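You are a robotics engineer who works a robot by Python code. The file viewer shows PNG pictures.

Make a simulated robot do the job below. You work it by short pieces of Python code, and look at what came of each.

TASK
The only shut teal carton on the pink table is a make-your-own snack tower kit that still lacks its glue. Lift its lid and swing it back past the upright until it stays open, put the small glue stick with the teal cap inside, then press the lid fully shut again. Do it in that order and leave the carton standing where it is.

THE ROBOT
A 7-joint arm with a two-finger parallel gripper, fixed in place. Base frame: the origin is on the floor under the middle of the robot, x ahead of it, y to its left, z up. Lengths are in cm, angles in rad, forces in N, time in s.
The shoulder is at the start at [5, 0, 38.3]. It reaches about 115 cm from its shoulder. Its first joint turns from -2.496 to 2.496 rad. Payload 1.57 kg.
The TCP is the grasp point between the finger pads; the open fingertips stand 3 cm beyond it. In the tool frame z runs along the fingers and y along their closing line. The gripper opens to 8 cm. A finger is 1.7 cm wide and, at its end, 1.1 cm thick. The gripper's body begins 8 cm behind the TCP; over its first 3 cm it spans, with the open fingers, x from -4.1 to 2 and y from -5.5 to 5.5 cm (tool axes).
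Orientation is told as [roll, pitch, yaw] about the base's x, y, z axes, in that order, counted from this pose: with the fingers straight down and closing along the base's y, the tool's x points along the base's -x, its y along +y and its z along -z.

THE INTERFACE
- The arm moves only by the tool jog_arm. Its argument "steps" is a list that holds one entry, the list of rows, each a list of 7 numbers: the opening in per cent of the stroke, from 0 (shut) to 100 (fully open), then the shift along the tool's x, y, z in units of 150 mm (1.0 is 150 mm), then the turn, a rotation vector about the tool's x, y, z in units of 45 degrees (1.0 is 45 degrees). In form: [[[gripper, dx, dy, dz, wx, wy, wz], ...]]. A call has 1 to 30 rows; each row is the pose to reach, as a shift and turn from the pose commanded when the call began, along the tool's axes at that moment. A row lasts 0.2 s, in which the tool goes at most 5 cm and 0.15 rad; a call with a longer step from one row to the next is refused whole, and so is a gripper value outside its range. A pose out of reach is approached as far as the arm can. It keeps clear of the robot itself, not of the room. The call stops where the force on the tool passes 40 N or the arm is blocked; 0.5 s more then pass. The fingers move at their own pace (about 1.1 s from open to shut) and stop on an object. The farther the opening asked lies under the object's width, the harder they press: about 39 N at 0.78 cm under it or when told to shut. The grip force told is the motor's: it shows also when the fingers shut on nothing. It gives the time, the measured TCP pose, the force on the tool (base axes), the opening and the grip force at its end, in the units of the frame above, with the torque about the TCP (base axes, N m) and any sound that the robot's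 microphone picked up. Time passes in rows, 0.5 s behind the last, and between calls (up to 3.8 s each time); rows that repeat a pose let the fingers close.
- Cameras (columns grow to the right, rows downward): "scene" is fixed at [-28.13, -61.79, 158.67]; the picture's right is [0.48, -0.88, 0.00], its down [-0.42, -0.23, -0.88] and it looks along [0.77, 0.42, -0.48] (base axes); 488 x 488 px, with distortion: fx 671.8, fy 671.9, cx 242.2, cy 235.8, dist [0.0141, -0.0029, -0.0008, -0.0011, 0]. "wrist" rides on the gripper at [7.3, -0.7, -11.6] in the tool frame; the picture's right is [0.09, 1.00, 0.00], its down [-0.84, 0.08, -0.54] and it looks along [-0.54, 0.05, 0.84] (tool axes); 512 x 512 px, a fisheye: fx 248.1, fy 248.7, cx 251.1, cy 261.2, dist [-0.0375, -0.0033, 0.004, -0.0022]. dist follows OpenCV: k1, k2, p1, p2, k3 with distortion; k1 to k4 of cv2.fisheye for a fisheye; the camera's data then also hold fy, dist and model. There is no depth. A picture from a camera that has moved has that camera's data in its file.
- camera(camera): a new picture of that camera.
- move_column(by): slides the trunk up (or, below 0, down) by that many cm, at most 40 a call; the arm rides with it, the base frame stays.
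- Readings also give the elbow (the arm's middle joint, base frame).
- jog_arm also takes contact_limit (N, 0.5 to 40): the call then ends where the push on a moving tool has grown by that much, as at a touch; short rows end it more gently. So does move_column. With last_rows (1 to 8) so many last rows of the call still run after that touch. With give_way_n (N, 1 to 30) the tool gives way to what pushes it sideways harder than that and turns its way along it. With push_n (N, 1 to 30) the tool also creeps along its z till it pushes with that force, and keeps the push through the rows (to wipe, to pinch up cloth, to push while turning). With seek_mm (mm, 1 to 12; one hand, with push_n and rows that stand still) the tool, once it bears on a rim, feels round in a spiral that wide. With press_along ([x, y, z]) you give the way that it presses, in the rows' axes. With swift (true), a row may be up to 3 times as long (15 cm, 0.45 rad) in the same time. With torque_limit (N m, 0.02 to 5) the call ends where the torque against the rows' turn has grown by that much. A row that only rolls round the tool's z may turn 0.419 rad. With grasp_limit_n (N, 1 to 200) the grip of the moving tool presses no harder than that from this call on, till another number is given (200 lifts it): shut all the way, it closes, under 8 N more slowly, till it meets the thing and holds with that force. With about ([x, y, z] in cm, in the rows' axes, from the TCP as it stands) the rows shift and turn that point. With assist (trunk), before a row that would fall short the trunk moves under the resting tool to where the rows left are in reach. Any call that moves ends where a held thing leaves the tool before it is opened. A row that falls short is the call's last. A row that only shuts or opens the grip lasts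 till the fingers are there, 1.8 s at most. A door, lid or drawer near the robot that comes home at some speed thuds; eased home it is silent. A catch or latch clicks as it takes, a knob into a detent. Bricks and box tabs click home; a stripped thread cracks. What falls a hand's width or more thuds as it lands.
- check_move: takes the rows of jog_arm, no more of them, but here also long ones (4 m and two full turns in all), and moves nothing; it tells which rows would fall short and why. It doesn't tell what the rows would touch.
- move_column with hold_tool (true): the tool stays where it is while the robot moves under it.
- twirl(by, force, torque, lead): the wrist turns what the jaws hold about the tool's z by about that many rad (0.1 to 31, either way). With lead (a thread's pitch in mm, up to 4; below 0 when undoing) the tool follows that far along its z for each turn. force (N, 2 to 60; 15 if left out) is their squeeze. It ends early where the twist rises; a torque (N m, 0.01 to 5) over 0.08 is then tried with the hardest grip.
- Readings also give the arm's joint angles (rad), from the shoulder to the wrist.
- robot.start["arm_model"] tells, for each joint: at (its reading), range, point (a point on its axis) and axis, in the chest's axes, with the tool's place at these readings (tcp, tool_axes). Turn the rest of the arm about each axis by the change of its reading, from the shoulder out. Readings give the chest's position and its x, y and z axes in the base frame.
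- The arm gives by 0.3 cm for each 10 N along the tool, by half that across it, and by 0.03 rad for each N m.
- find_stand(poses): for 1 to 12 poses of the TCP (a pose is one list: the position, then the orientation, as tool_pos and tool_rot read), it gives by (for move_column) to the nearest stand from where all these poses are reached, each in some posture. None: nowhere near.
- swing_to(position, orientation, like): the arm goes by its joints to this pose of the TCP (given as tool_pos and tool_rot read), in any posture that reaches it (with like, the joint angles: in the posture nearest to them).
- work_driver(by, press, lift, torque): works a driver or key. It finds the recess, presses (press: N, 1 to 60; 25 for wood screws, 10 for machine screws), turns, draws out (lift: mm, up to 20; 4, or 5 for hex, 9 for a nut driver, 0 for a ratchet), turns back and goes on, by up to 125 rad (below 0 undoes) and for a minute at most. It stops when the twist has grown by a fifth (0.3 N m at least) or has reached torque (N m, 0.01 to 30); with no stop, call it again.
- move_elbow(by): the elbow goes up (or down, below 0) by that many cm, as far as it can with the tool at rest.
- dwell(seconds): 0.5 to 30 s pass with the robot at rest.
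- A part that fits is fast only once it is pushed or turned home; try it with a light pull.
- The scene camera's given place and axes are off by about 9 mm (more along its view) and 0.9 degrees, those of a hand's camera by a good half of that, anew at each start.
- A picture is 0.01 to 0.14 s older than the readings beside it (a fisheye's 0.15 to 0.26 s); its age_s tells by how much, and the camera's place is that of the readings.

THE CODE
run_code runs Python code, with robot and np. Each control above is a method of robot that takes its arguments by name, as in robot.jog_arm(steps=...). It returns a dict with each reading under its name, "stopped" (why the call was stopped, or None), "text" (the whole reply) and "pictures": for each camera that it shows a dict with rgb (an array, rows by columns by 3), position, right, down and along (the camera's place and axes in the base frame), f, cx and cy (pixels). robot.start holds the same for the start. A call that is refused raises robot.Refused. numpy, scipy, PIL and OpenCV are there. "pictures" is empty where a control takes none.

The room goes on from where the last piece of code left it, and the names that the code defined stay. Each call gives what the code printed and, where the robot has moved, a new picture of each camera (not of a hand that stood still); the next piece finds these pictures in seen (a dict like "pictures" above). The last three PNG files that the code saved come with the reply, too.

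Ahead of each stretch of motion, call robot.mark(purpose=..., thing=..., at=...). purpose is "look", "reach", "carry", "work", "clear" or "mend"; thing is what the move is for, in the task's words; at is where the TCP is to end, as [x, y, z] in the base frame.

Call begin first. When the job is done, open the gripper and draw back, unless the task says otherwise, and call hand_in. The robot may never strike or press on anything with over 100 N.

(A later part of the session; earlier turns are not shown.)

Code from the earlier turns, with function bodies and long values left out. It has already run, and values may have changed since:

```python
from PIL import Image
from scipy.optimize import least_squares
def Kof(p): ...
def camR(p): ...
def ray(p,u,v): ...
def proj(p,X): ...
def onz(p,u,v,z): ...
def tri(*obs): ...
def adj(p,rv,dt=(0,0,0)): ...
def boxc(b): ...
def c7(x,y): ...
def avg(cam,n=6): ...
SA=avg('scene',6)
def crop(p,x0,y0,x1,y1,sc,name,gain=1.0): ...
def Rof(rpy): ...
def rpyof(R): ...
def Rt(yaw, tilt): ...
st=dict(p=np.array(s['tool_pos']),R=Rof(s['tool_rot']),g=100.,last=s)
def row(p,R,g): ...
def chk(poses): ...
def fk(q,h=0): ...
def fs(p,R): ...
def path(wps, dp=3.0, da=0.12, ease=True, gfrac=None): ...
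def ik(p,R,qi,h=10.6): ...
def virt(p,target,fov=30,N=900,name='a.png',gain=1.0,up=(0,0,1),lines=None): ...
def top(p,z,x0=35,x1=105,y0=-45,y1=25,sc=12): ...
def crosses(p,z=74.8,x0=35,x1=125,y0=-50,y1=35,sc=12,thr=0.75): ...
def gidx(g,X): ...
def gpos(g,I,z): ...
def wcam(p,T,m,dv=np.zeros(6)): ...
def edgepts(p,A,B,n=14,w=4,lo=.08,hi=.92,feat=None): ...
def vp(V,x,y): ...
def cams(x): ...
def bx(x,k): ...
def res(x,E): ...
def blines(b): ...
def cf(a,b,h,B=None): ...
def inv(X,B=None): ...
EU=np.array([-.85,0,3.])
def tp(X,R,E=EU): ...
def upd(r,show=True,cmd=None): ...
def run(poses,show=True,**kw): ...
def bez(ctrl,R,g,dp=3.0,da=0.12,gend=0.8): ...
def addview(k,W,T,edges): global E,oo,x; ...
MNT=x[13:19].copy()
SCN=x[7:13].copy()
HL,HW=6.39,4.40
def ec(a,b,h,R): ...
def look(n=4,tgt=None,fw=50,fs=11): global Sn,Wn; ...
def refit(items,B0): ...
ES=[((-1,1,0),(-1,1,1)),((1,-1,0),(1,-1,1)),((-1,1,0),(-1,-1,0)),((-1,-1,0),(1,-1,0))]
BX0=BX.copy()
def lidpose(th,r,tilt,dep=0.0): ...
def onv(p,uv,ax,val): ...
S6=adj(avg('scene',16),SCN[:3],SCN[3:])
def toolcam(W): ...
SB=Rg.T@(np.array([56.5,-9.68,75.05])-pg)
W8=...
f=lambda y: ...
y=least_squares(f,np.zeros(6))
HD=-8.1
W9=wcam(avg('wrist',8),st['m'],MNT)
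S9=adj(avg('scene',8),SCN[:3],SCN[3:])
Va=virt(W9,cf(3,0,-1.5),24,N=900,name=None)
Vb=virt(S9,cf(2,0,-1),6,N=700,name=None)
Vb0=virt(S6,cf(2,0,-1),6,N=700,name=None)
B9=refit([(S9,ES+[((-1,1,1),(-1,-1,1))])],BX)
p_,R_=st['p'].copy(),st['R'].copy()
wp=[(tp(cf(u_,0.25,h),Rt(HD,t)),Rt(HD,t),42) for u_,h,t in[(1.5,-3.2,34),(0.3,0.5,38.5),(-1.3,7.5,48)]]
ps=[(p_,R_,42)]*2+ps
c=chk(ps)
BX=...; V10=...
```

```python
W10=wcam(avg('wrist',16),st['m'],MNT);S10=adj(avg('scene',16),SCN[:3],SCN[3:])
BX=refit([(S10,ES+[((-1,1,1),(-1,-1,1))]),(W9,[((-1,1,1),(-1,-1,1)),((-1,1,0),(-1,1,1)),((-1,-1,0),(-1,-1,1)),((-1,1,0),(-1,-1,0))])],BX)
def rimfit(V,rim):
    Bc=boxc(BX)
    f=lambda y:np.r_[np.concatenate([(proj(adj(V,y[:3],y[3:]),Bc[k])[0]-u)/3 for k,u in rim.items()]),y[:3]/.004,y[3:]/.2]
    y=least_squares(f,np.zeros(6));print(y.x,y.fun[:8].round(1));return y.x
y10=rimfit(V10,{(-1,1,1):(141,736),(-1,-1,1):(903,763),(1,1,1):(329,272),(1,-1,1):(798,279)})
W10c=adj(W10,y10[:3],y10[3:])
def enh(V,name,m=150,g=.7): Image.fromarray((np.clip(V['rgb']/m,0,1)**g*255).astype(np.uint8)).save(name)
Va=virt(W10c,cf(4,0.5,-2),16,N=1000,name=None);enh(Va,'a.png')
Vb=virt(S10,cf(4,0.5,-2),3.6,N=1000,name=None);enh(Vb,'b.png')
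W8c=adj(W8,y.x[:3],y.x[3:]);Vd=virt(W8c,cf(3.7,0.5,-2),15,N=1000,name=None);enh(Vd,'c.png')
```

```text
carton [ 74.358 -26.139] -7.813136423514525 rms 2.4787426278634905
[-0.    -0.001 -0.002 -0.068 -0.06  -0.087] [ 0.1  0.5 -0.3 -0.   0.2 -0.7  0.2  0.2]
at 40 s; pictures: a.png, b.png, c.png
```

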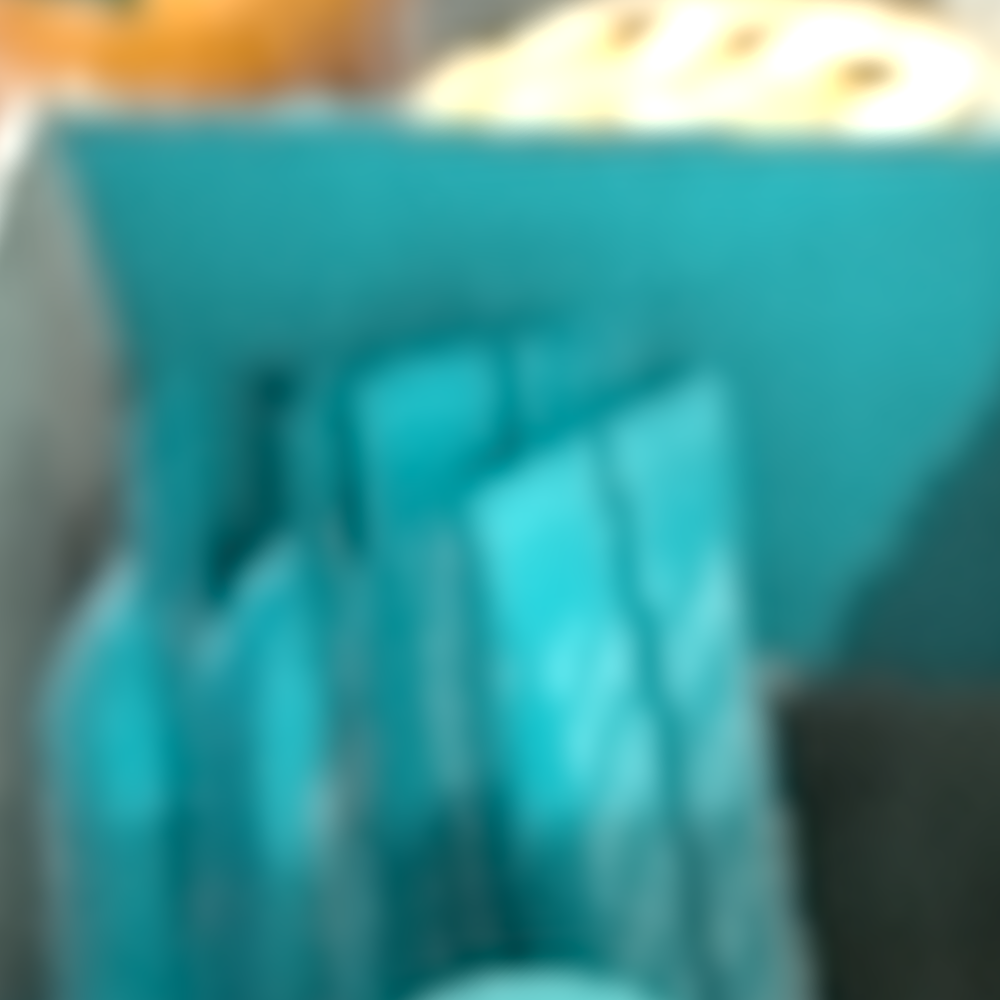

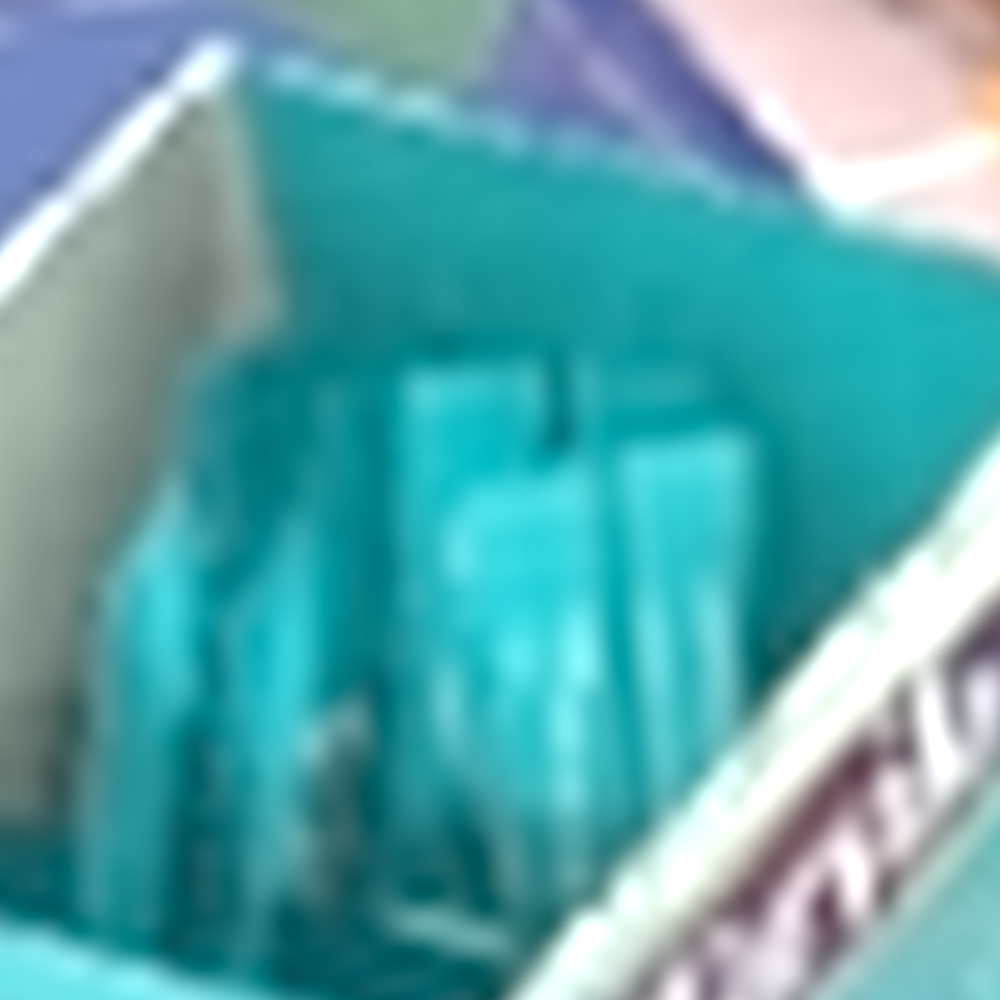

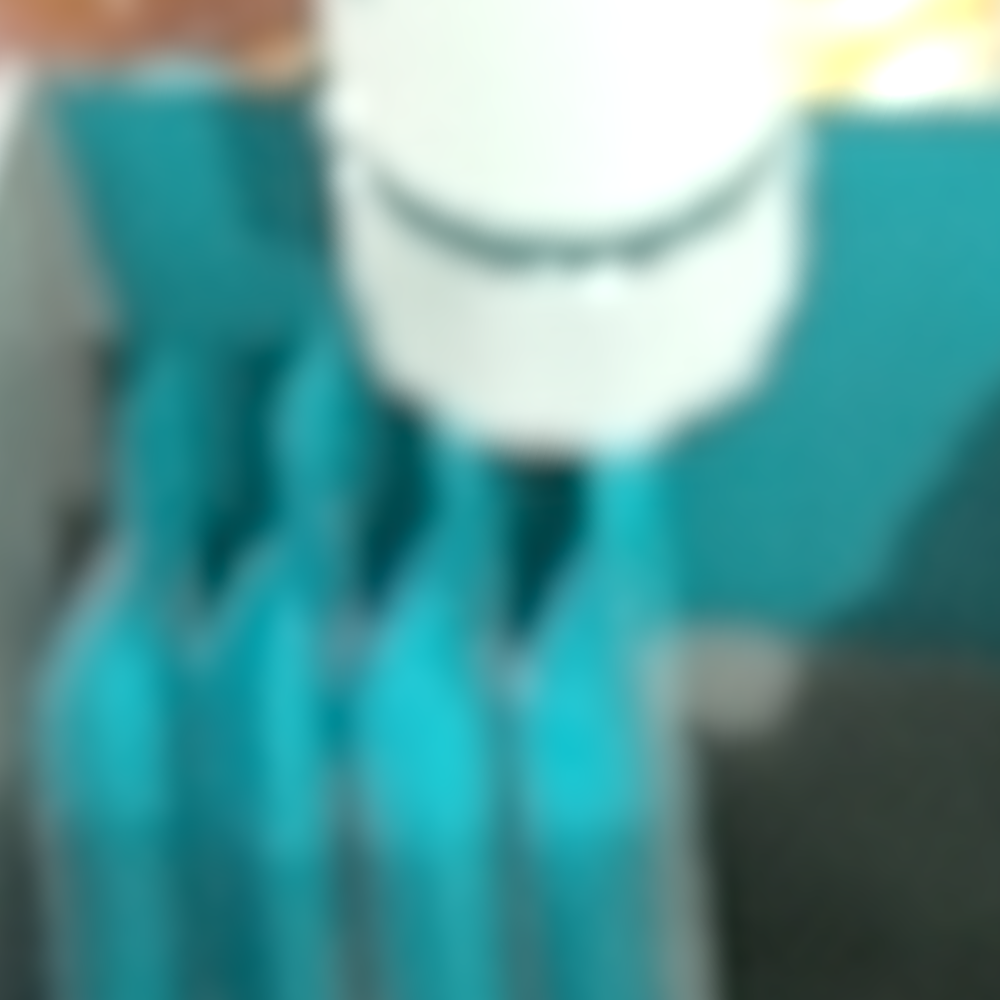

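```python
pts={'4L':((470,492),(447,493)),'4R':((725,368),(757,427)),'3L':((353,374),(398,369)),'3R':((642,305),(710,362))}
for k,(a,b) in pts.items():
    X,e=tri((Va,*a),(Vb,*b));print(k,inv(X),e,onv(Va,a,2,-1.5),onv(Vb,b,2,-1.5))
print('orig',[onv(Vd,a,2,-1.5) for a in[(170,440),(320,440),(470,450),(625,460)]])
V10c=adj(V10,y10[:3],y10[3:]);print('cap',onv(V10c,(546,668),2,-5.5))
print('corner',onv(Vb,(232,42),2,0),onv(Va,(40,103),2,0))
print('pack4 right edge',[onv(V10c,a,0,4.9) for a in[(618,380),(640,500),(660,640)]])
```

```text
4L [ 3.356  0.67  -1.585] [0.03, 0.03] [ 3.271  0.668 -1.5  ] [ 3.183  0.585 -1.5  ]
4R [ 5.543 -1.133 -1.687] [0.0, 0.0] [ 5.212 -1.129 -1.5  ] [ 5.263 -1.265 -1.5  ]
3L [ 4.295  1.597 -1.159] [0.02, 0.02] [ 4.938  1.673 -1.5  ] [ 4.764  1.833 -1.5  ]
3R [ 5.976 -0.484 -1.426] [0.03, 0.03] [ 6.186 -0.471 -1.5  ] [ 6.027 -0.462 -1.5  ]
orig [array([ 3.56 ,  2.835, -1.5  ]), array([ 3.635,  1.774, -1.5  ]), array([ 3.583,  0.704, -1.5  ]), array([ 3.533, -0.393, -1.5  ])]
cap [ 1.484  0.076 -5.5  ]
corner [6.706 4.38  0.   ] [6.38  4.212 0.   ]
pack4 right edge [array([ 4.9  , -1.092, -1.391]), array([ 4.9  , -1.596, -4.045]), array([ 4.9  , -2.144, -7.564])]
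at 40 s; pictures: none, as the robot has not moved
```

```python
a=onv(W10c,(93,208),0,-HL);b=onv(W10c,(157,248),0,HL);print(a,b,[np.degrees(np.arctan2(q[2],q[1]+HW)) for q in(a,b)])
TH=np.degrees(np.arctan2(a[2],a[1]+HW));HD=-7.8
def closepose(th,r,tilt,dep=0.0):
    t=np.radians(th);tl=np.radians(tilt);n=np.array([-np.sin(t),np.cos(t)])
    d=1.1*abs(np.sin(t))+(0.85/np.sin(tl) if th>90 else 1.7*np.cos(tl)+.85*np.sin(tl))*abs(np.cos(t))+0.15
    Q=np.array([-HW,0])+r*np.array([np.cos(t),np.sin(t)])+d*n;R=Rt(HD,tilt)
    return (tp(cf(-HL+dep,*Q),R,[0,0,1.3]),R,0)
pe,Re,_=closepose(TH+14,6.6,60)
tq=lambda u_,v_,h:tp(cf(u_,v_,h),Re,[0,0,1.3])
ps=bez([tq(-11.5,-3,7),tq(-13.5,-11.5,3.2),tq(-9.5,-12,2),pe],Re,0,dp=2.0,gend=.4)
def liddist(X):
    q=inv(X);t=np.radians(TH);r=(q[1]+HW)*np.cos(t)+q[2]*np.sin(t);n=-(q[1]+HW)*np.sin(t)+q[2]*np.cos(t)
    return np.linalg.norm([max(abs(q[0])-HL,0),max(r-8.8,-r,0),n])
for i,(p,R,g_) in enumerate(ps):
    gg=ps[max(i-3,0)][2]*.04
    print(inv(p+R@EU),round(g_),round(min(liddist(p+R@[a_,b_*(1.2+gg),z]) for a_ in(-.85,.85) for b_ in(-1,0,1) for z in(3,1,-1,-3)),2))
arc=[closepose(*a) for a in[(132,6.4,60),(118,6.3,60),(104,6.3,60),(90,6.3,60,.1),(76,6.3,60,.3),(62,6.3,60,.5),(48,6.4,60,.7),(34,6.6,60,.9),(20,6.8,60,1.0),(7,7.0,60,1.0)]]
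print(chk(ps+arc))
```

```text
[-6.39  -9.99   7.173] [ 6.39  -9.863  7.011] [np.float64(127.92641536065437), np.float64(127.92315539587165)]
[-2.152 -0.077  7.421] 38 5.04
[-3.325 -0.668  7.225] 31 4.44
[-4.88  -1.689  6.858] 21 3.39
[-6.262 -2.901  6.393] 10 2.33
[-7.436 -4.28   5.833] 0 2.04
[-8.358 -5.803  5.181] 0 2.03
[-8.947 -7.444  4.436] 0 2.58
[-9.033 -9.143  3.605] 0 2.7
[ -8.226 -10.624   2.786] 0 2.9
[ -6.442 -11.105   2.422] 0 2.83
[ -5.114 -10.829   2.545] 0 1.99
[ -4.493 -10.583   2.696] 0 1.66
every row is in reach
at 40 s; pictures: scene, wrist
```

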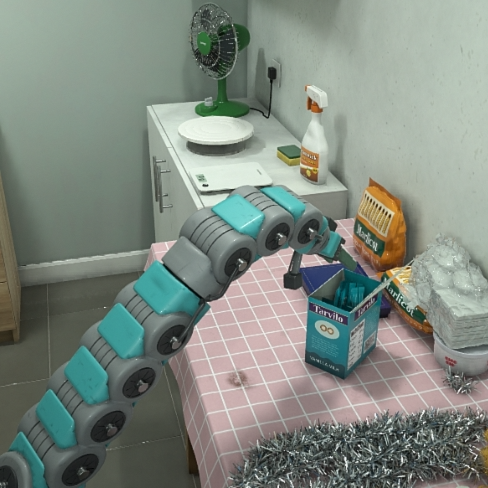

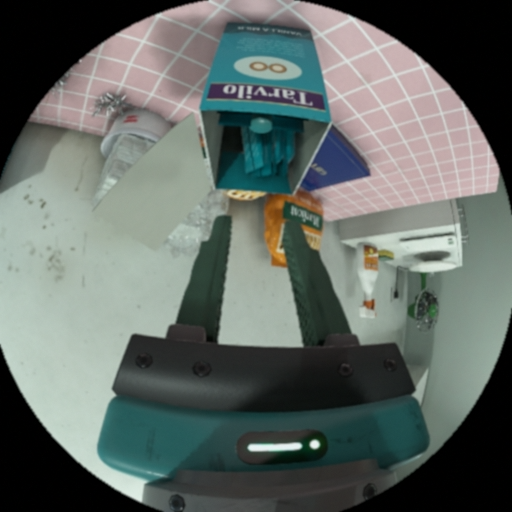

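```python
robot.mark(purpose='reach',thing="the teal carton's lid",at=[float(a) for a in pe])
r=run(ps,show=False)
if not r['stopped']:
    robot.mark(purpose='work',thing="the teal carton's lid",at=[float(a) for a in arc[-1][0]])
    pa=path(arc,dp=0.8);print(len(pa));run(pa)
else: print(r['text'])
look(5,cf(-HL,0,-2),50,13)
```

```text
22
t: 47.6
tool_pos: [68.24, -22.91, 93.6]
tool_rot: [0.003, -1.048, -0.142]
force: [-0.4, -0.4, 0.1]
wrist_torque: [-0.01, -0.02, -0.02]
finger_gap: 0.0
grip_force: 27.3
joint angles: [0.248, 0.068, 0.141, 0.312, 0.01, 0.218, -0.328]
elbow: [23.32, -12.48, 106.1]
joints allow a turn about the tool's z of: [3.665, -2.967]
trunk travel left (down, up): [-20.9, 0.1]
chest position: [0.1, -0.05, 57.33]
chest axes: [[1.0, 0.0, -0.0012], [0.0, 1.0, 0.0], [0.0012, 0.0, 1.0]]
meas-cmd [0.022 0.044 0.025] [ 0.001 -0.001 -0.003]
at 48 s; pictures: scene, wrist, a.png, c.png
```

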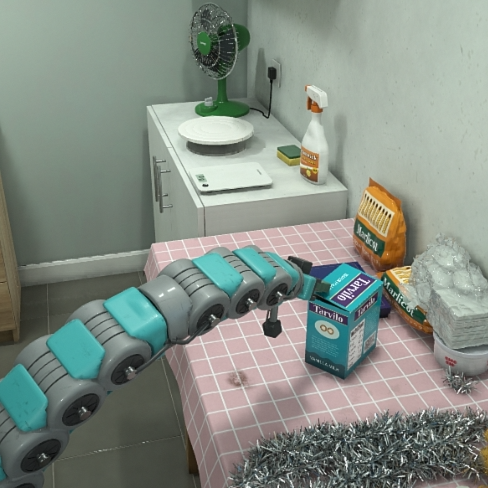

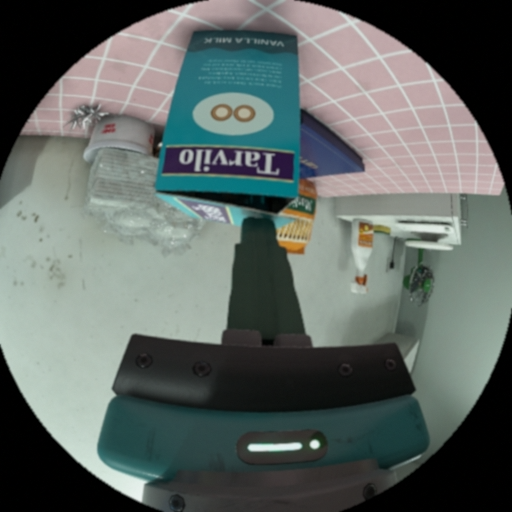

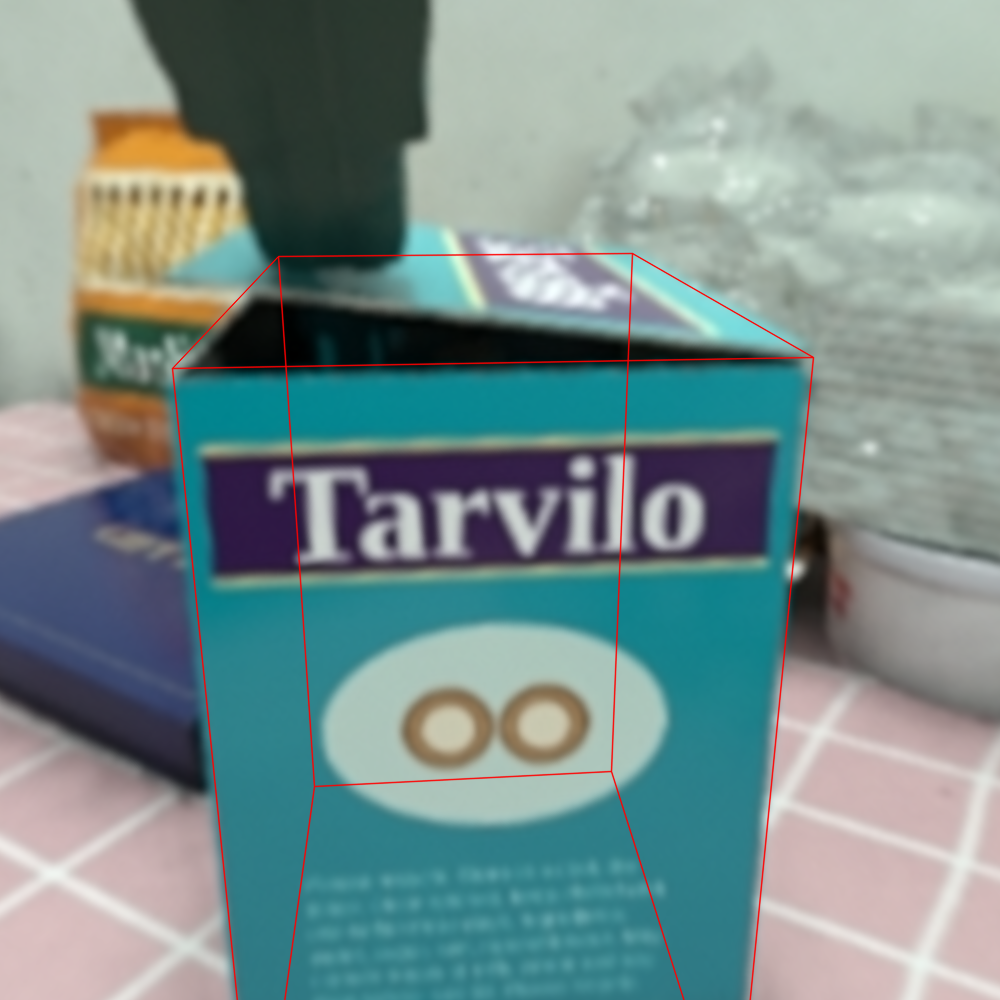

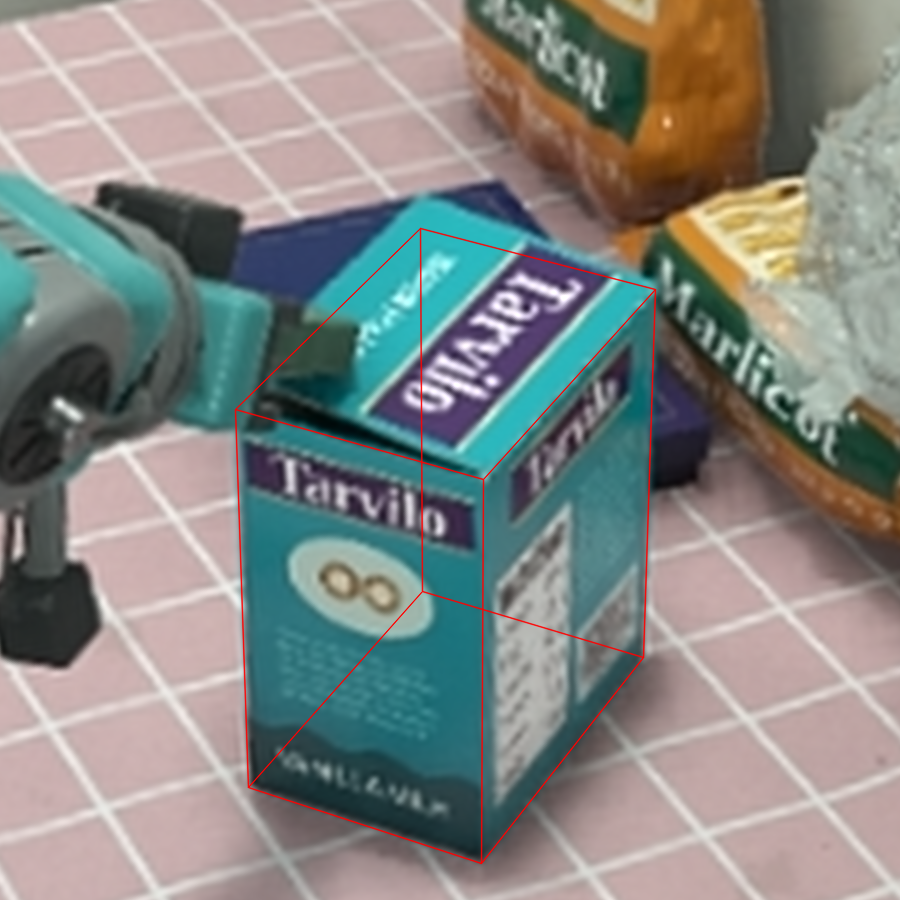

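```python
p_,R_=st['p'].copy(),st['R'].copy();print(inv(p_+R_@[.85,0,3]))
dz=[.15,.35,.55,.7,.8,.88,.95,1.02,1.08,1.14,1.2,1.26,1.32]
robot.mark(purpose='work',thing="the teal carton's lid",at=[float(a) for a in p_-[0,0,1.15]])
run([(p_-[0,0,d],R_,0) for d in dz],contact_limit=4)
print(inv(st['m'][0]+st['m'][1]@[.85,0,3]))
look(5,cf(-HL,0,-2),50,13);W11=Wn;virt(W11,cf(-HL,0,0),42,N=1100,name='a.png',gain=1.2);
```

```text
[-4.343  2.322  1.111]
t: 50.1
tool_pos: [68.12, -22.97, 92.62]
tool_rot: [0.003, -1.048, -0.142]
force: [-0.1, -0.3, 0.1]
wrist_torque: [0.0, -0.03, 0.01]
finger_gap: 0.0
grip_force: 28.1
joint angles: [0.251, 0.065, 0.145, 0.323, 0.005, 0.208, -0.333]
elbow: [23.34, -12.85, 105.63]
joints allow a turn about the tool's z of: [3.84, -3.142]
trunk travel left (down, up): [-20.9, 0.1]
chest position: [0.02, -0.07, 57.34]
chest axes: [[1.0, 0.0, -0.0011], [0.0, 1.0, -0.0001], [0.0011, 0.0001, 1.0]]
stopped in row 10: the force on the tool changed by as much as was asked; the commanded pose now lies on the row's line, as far along as the tool got
meas-cmd [0. 0. 0.] [0. 0. 0.]
[-4.436  2.289  0.158]
at 50 s; pictures: scene, wrist, c.png, a.png
```

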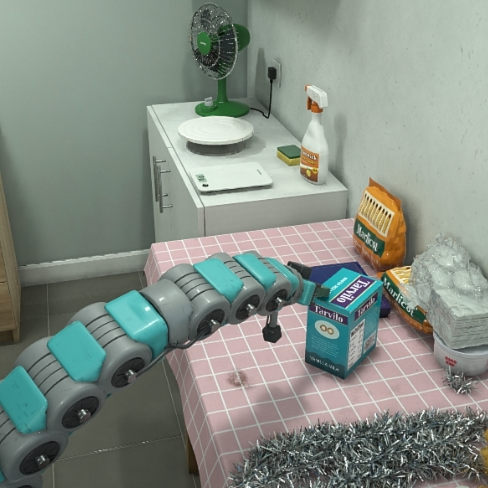

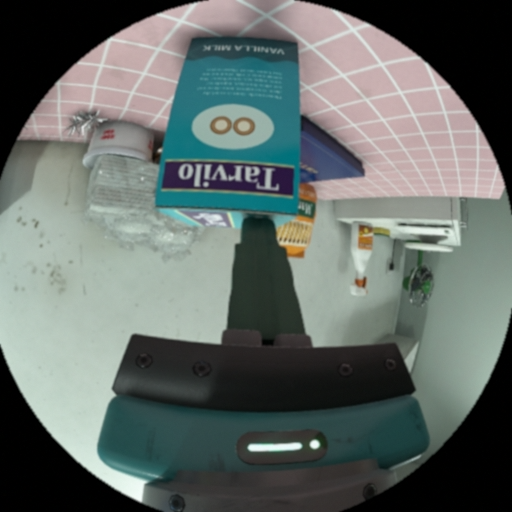

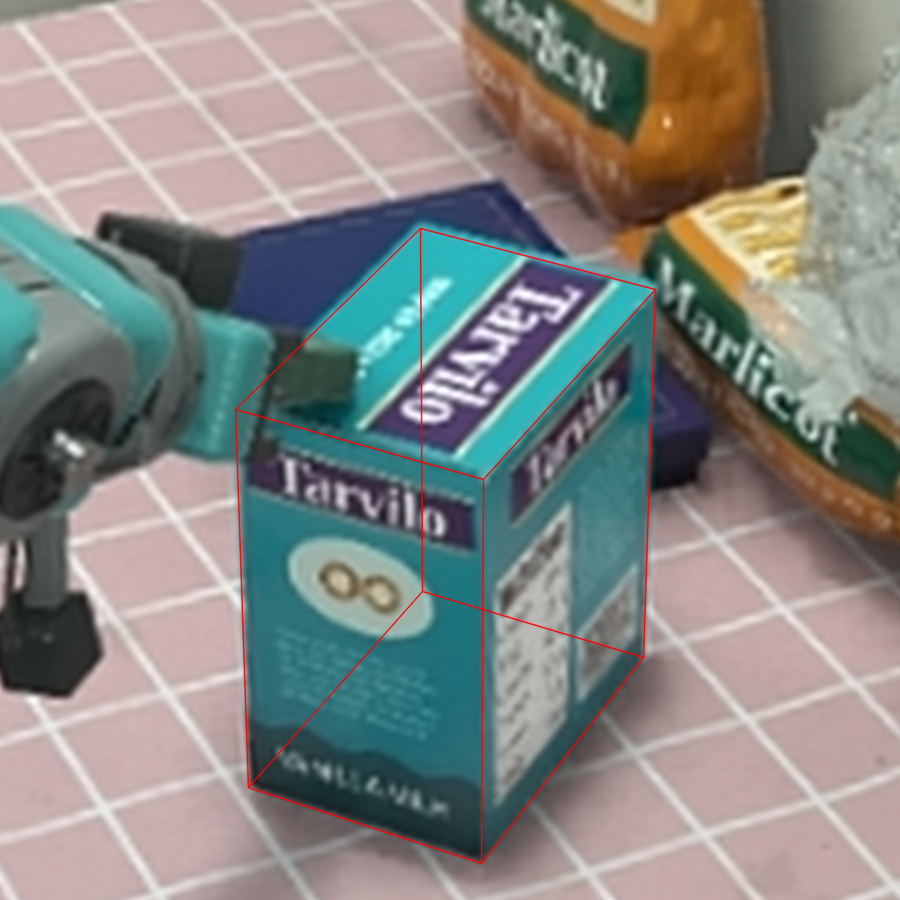

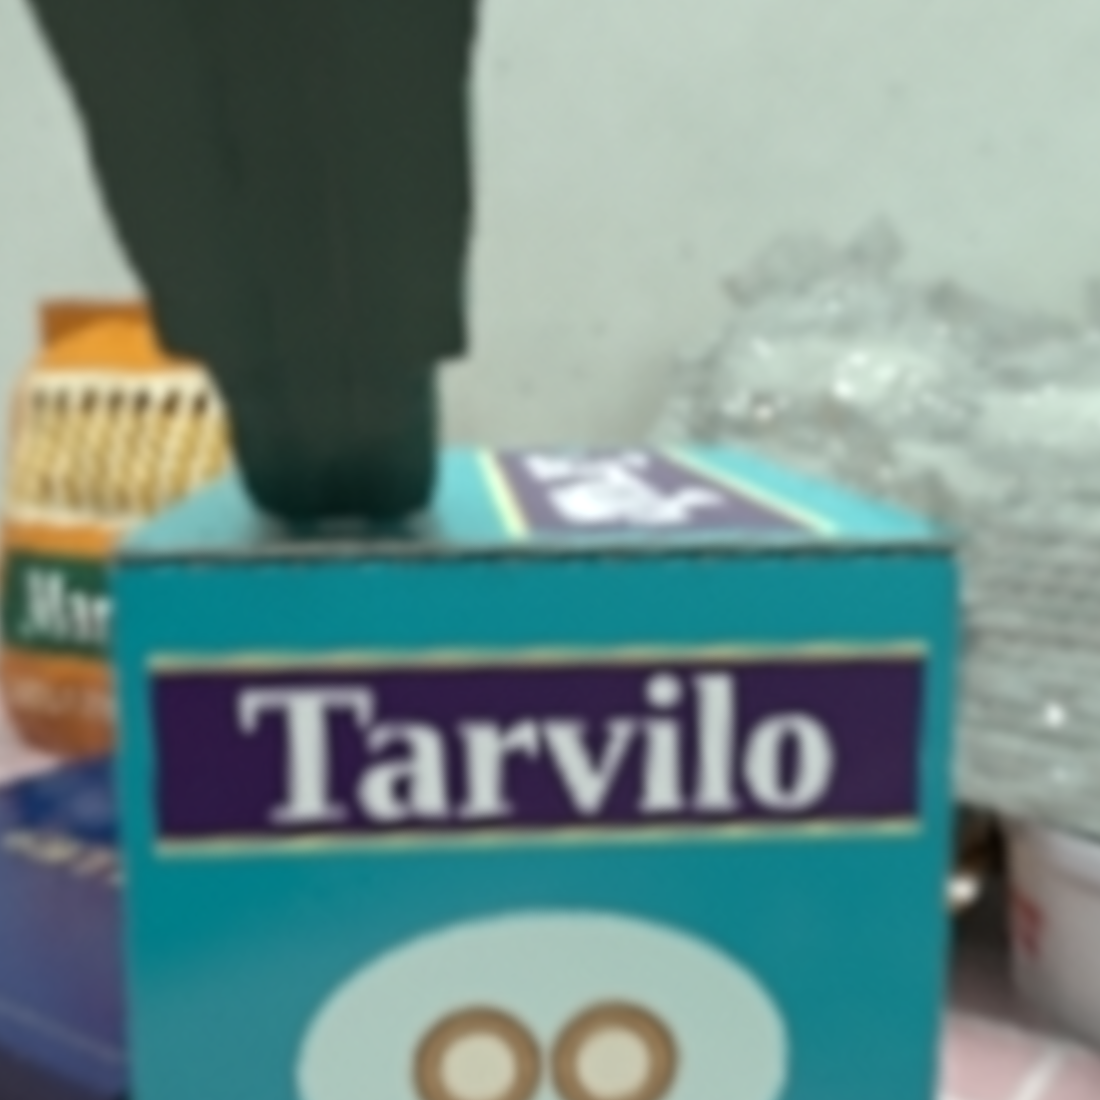

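```python
p_,R_=st['p'].copy(),st['R'].copy();pf=p_+[-9,1.2,4.5]
robot.mark(purpose='clear',thing='the teal carton',at=[float(a) for a in pf])
ps=bez([p_+[-0.8,0,3.5],pf],R_,100,dp=2.0);n=len(ps)
ps=[(p,R,100*float(np.clip((i-0)/(n-3),0,1))) for i,(p,R,_) in enumerate(ps)]
run(ps)
W12=wcam(avg('wrist',8),st['m'],MNT);S12=adj(avg('scene',6),SCN[:3],SCN[3:])
Bf=refit([(S12,ES+[((-1,1,1),(-1,-1,1))])],BX);print('moved',Bf[:2]-BX0[:2],np.degrees(Bf[6]-BX0[6]))
virt(W12,cf(-HL,0,-1),32,N=1000,name='a.png',gain=1.15)
A=virt(adj(SA,SCN[:3],SCN[3:]),cf(0,0,-4,BX0),10,N=700,name=None);B=virt(S12,cf(0,0,-4,Bf),10,N=700,name=None)
Image.fromarray(np.clip(np.hstack([A['rgb'],B['rgb']]),0,255).astype(np.uint8)).save('b.png')
Image.fromarray(np.clip(np.abs(S12['rgb']-SA['rgb'])*3,0,255).astype(np.uint8)).resize((976,976)).save('c.png')
```

```text
t: 52.7
tool_pos: [59.26, -21.81, 97.19]
tool_rot: [0.0, -1.048, -0.137]
force: [1.0, 0.8, 0.6]
wrist_torque: [-0.02, 0.0, -0.01]
finger_gap: 8.0
grip_force: 0.1
joint angles: [0.307, -0.007, 0.148, 0.356, -0.019, 0.239, -0.323]
elbow: [14.55, -11.13, 108.31]
joints allow a turn about the tool's z of: [3.84, -3.142]
trunk travel left (down, up): [-20.9, 0.1]
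chest position: [-0.01, -0.06, 57.34]
chest axes: [[1.0, 0.0, -0.0005], [0.0, 1.0, -0.0001], [0.0005, 0.0001, 1.0]]
meas-cmd [ 0.14 -0.04  0.07] [-0.001  0.     0.002]
carton [ 74.466 -26.158] -7.610069262377849 rms 1.2907113047713448
moved [0.899 0.023] -0.6452504096309605
at 53 s; pictures: scene, wrist, a.png, b.png, c.png
```

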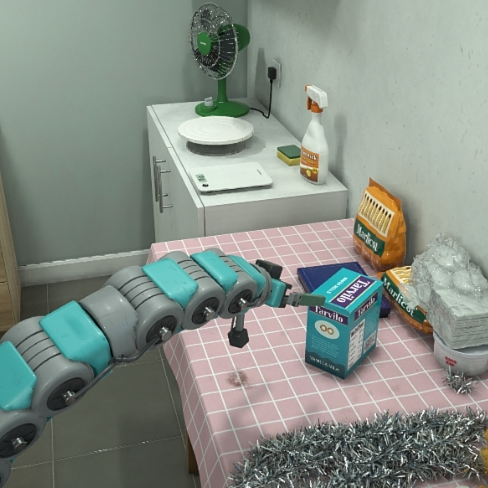

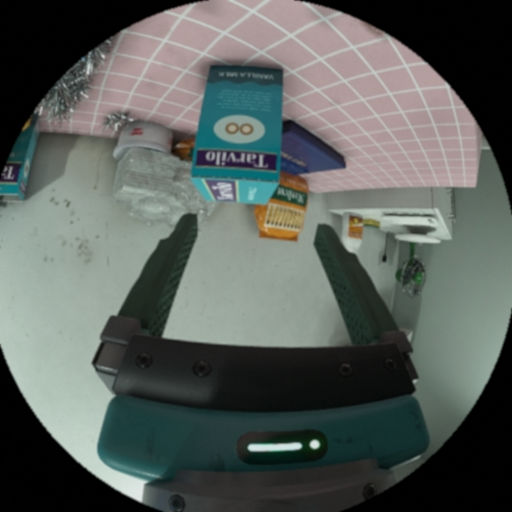

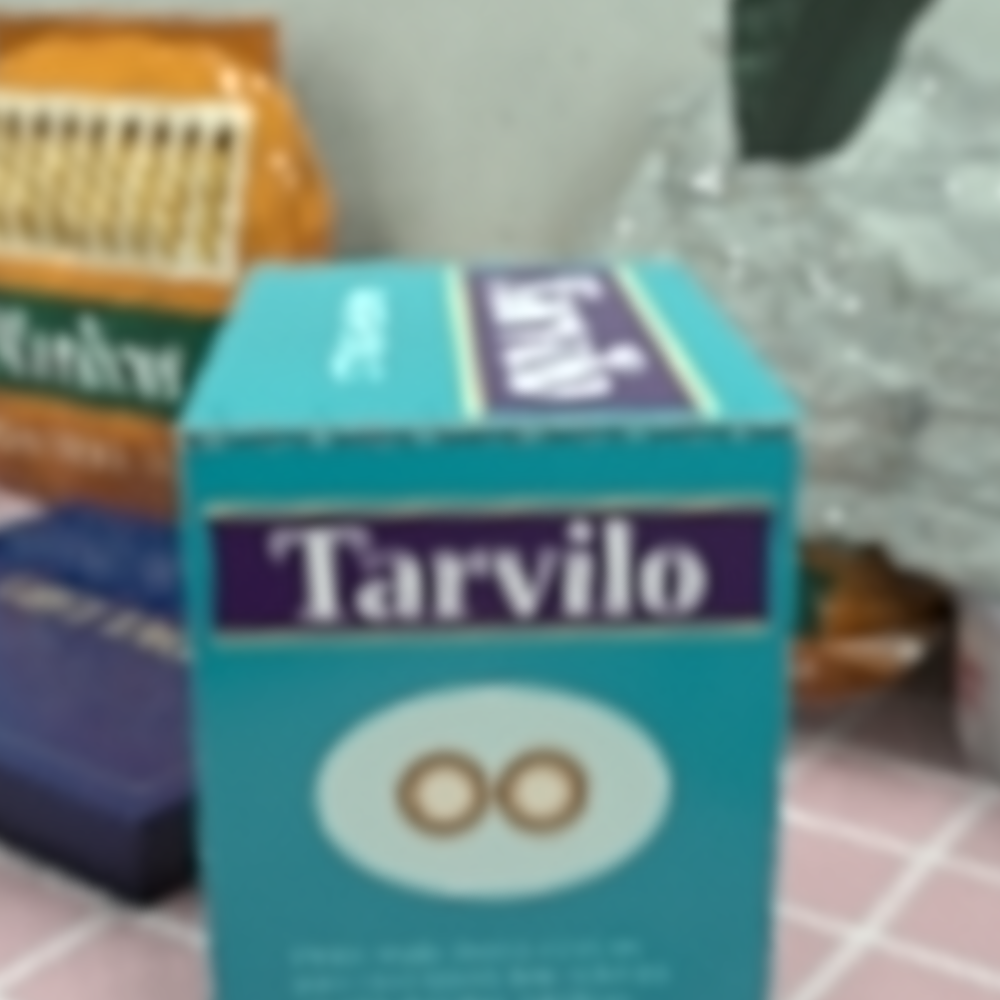

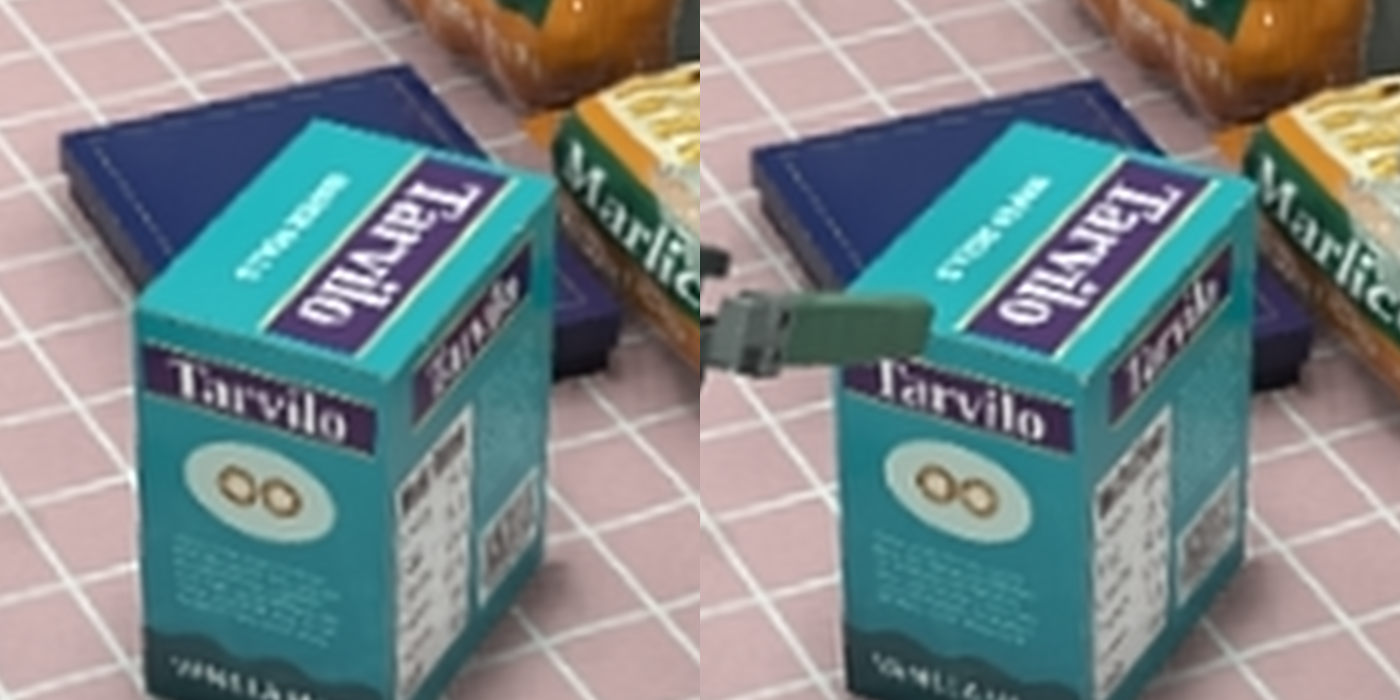

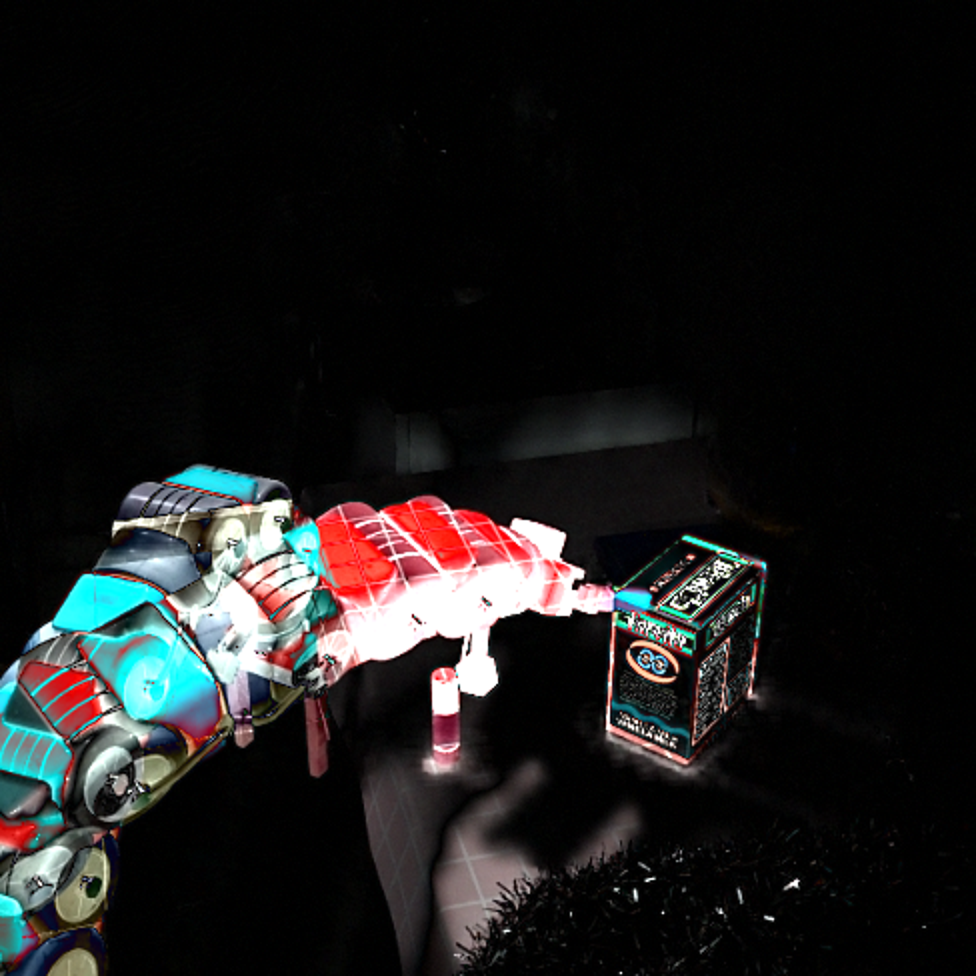

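Request:
hand_in()

```text
Handed in.
```

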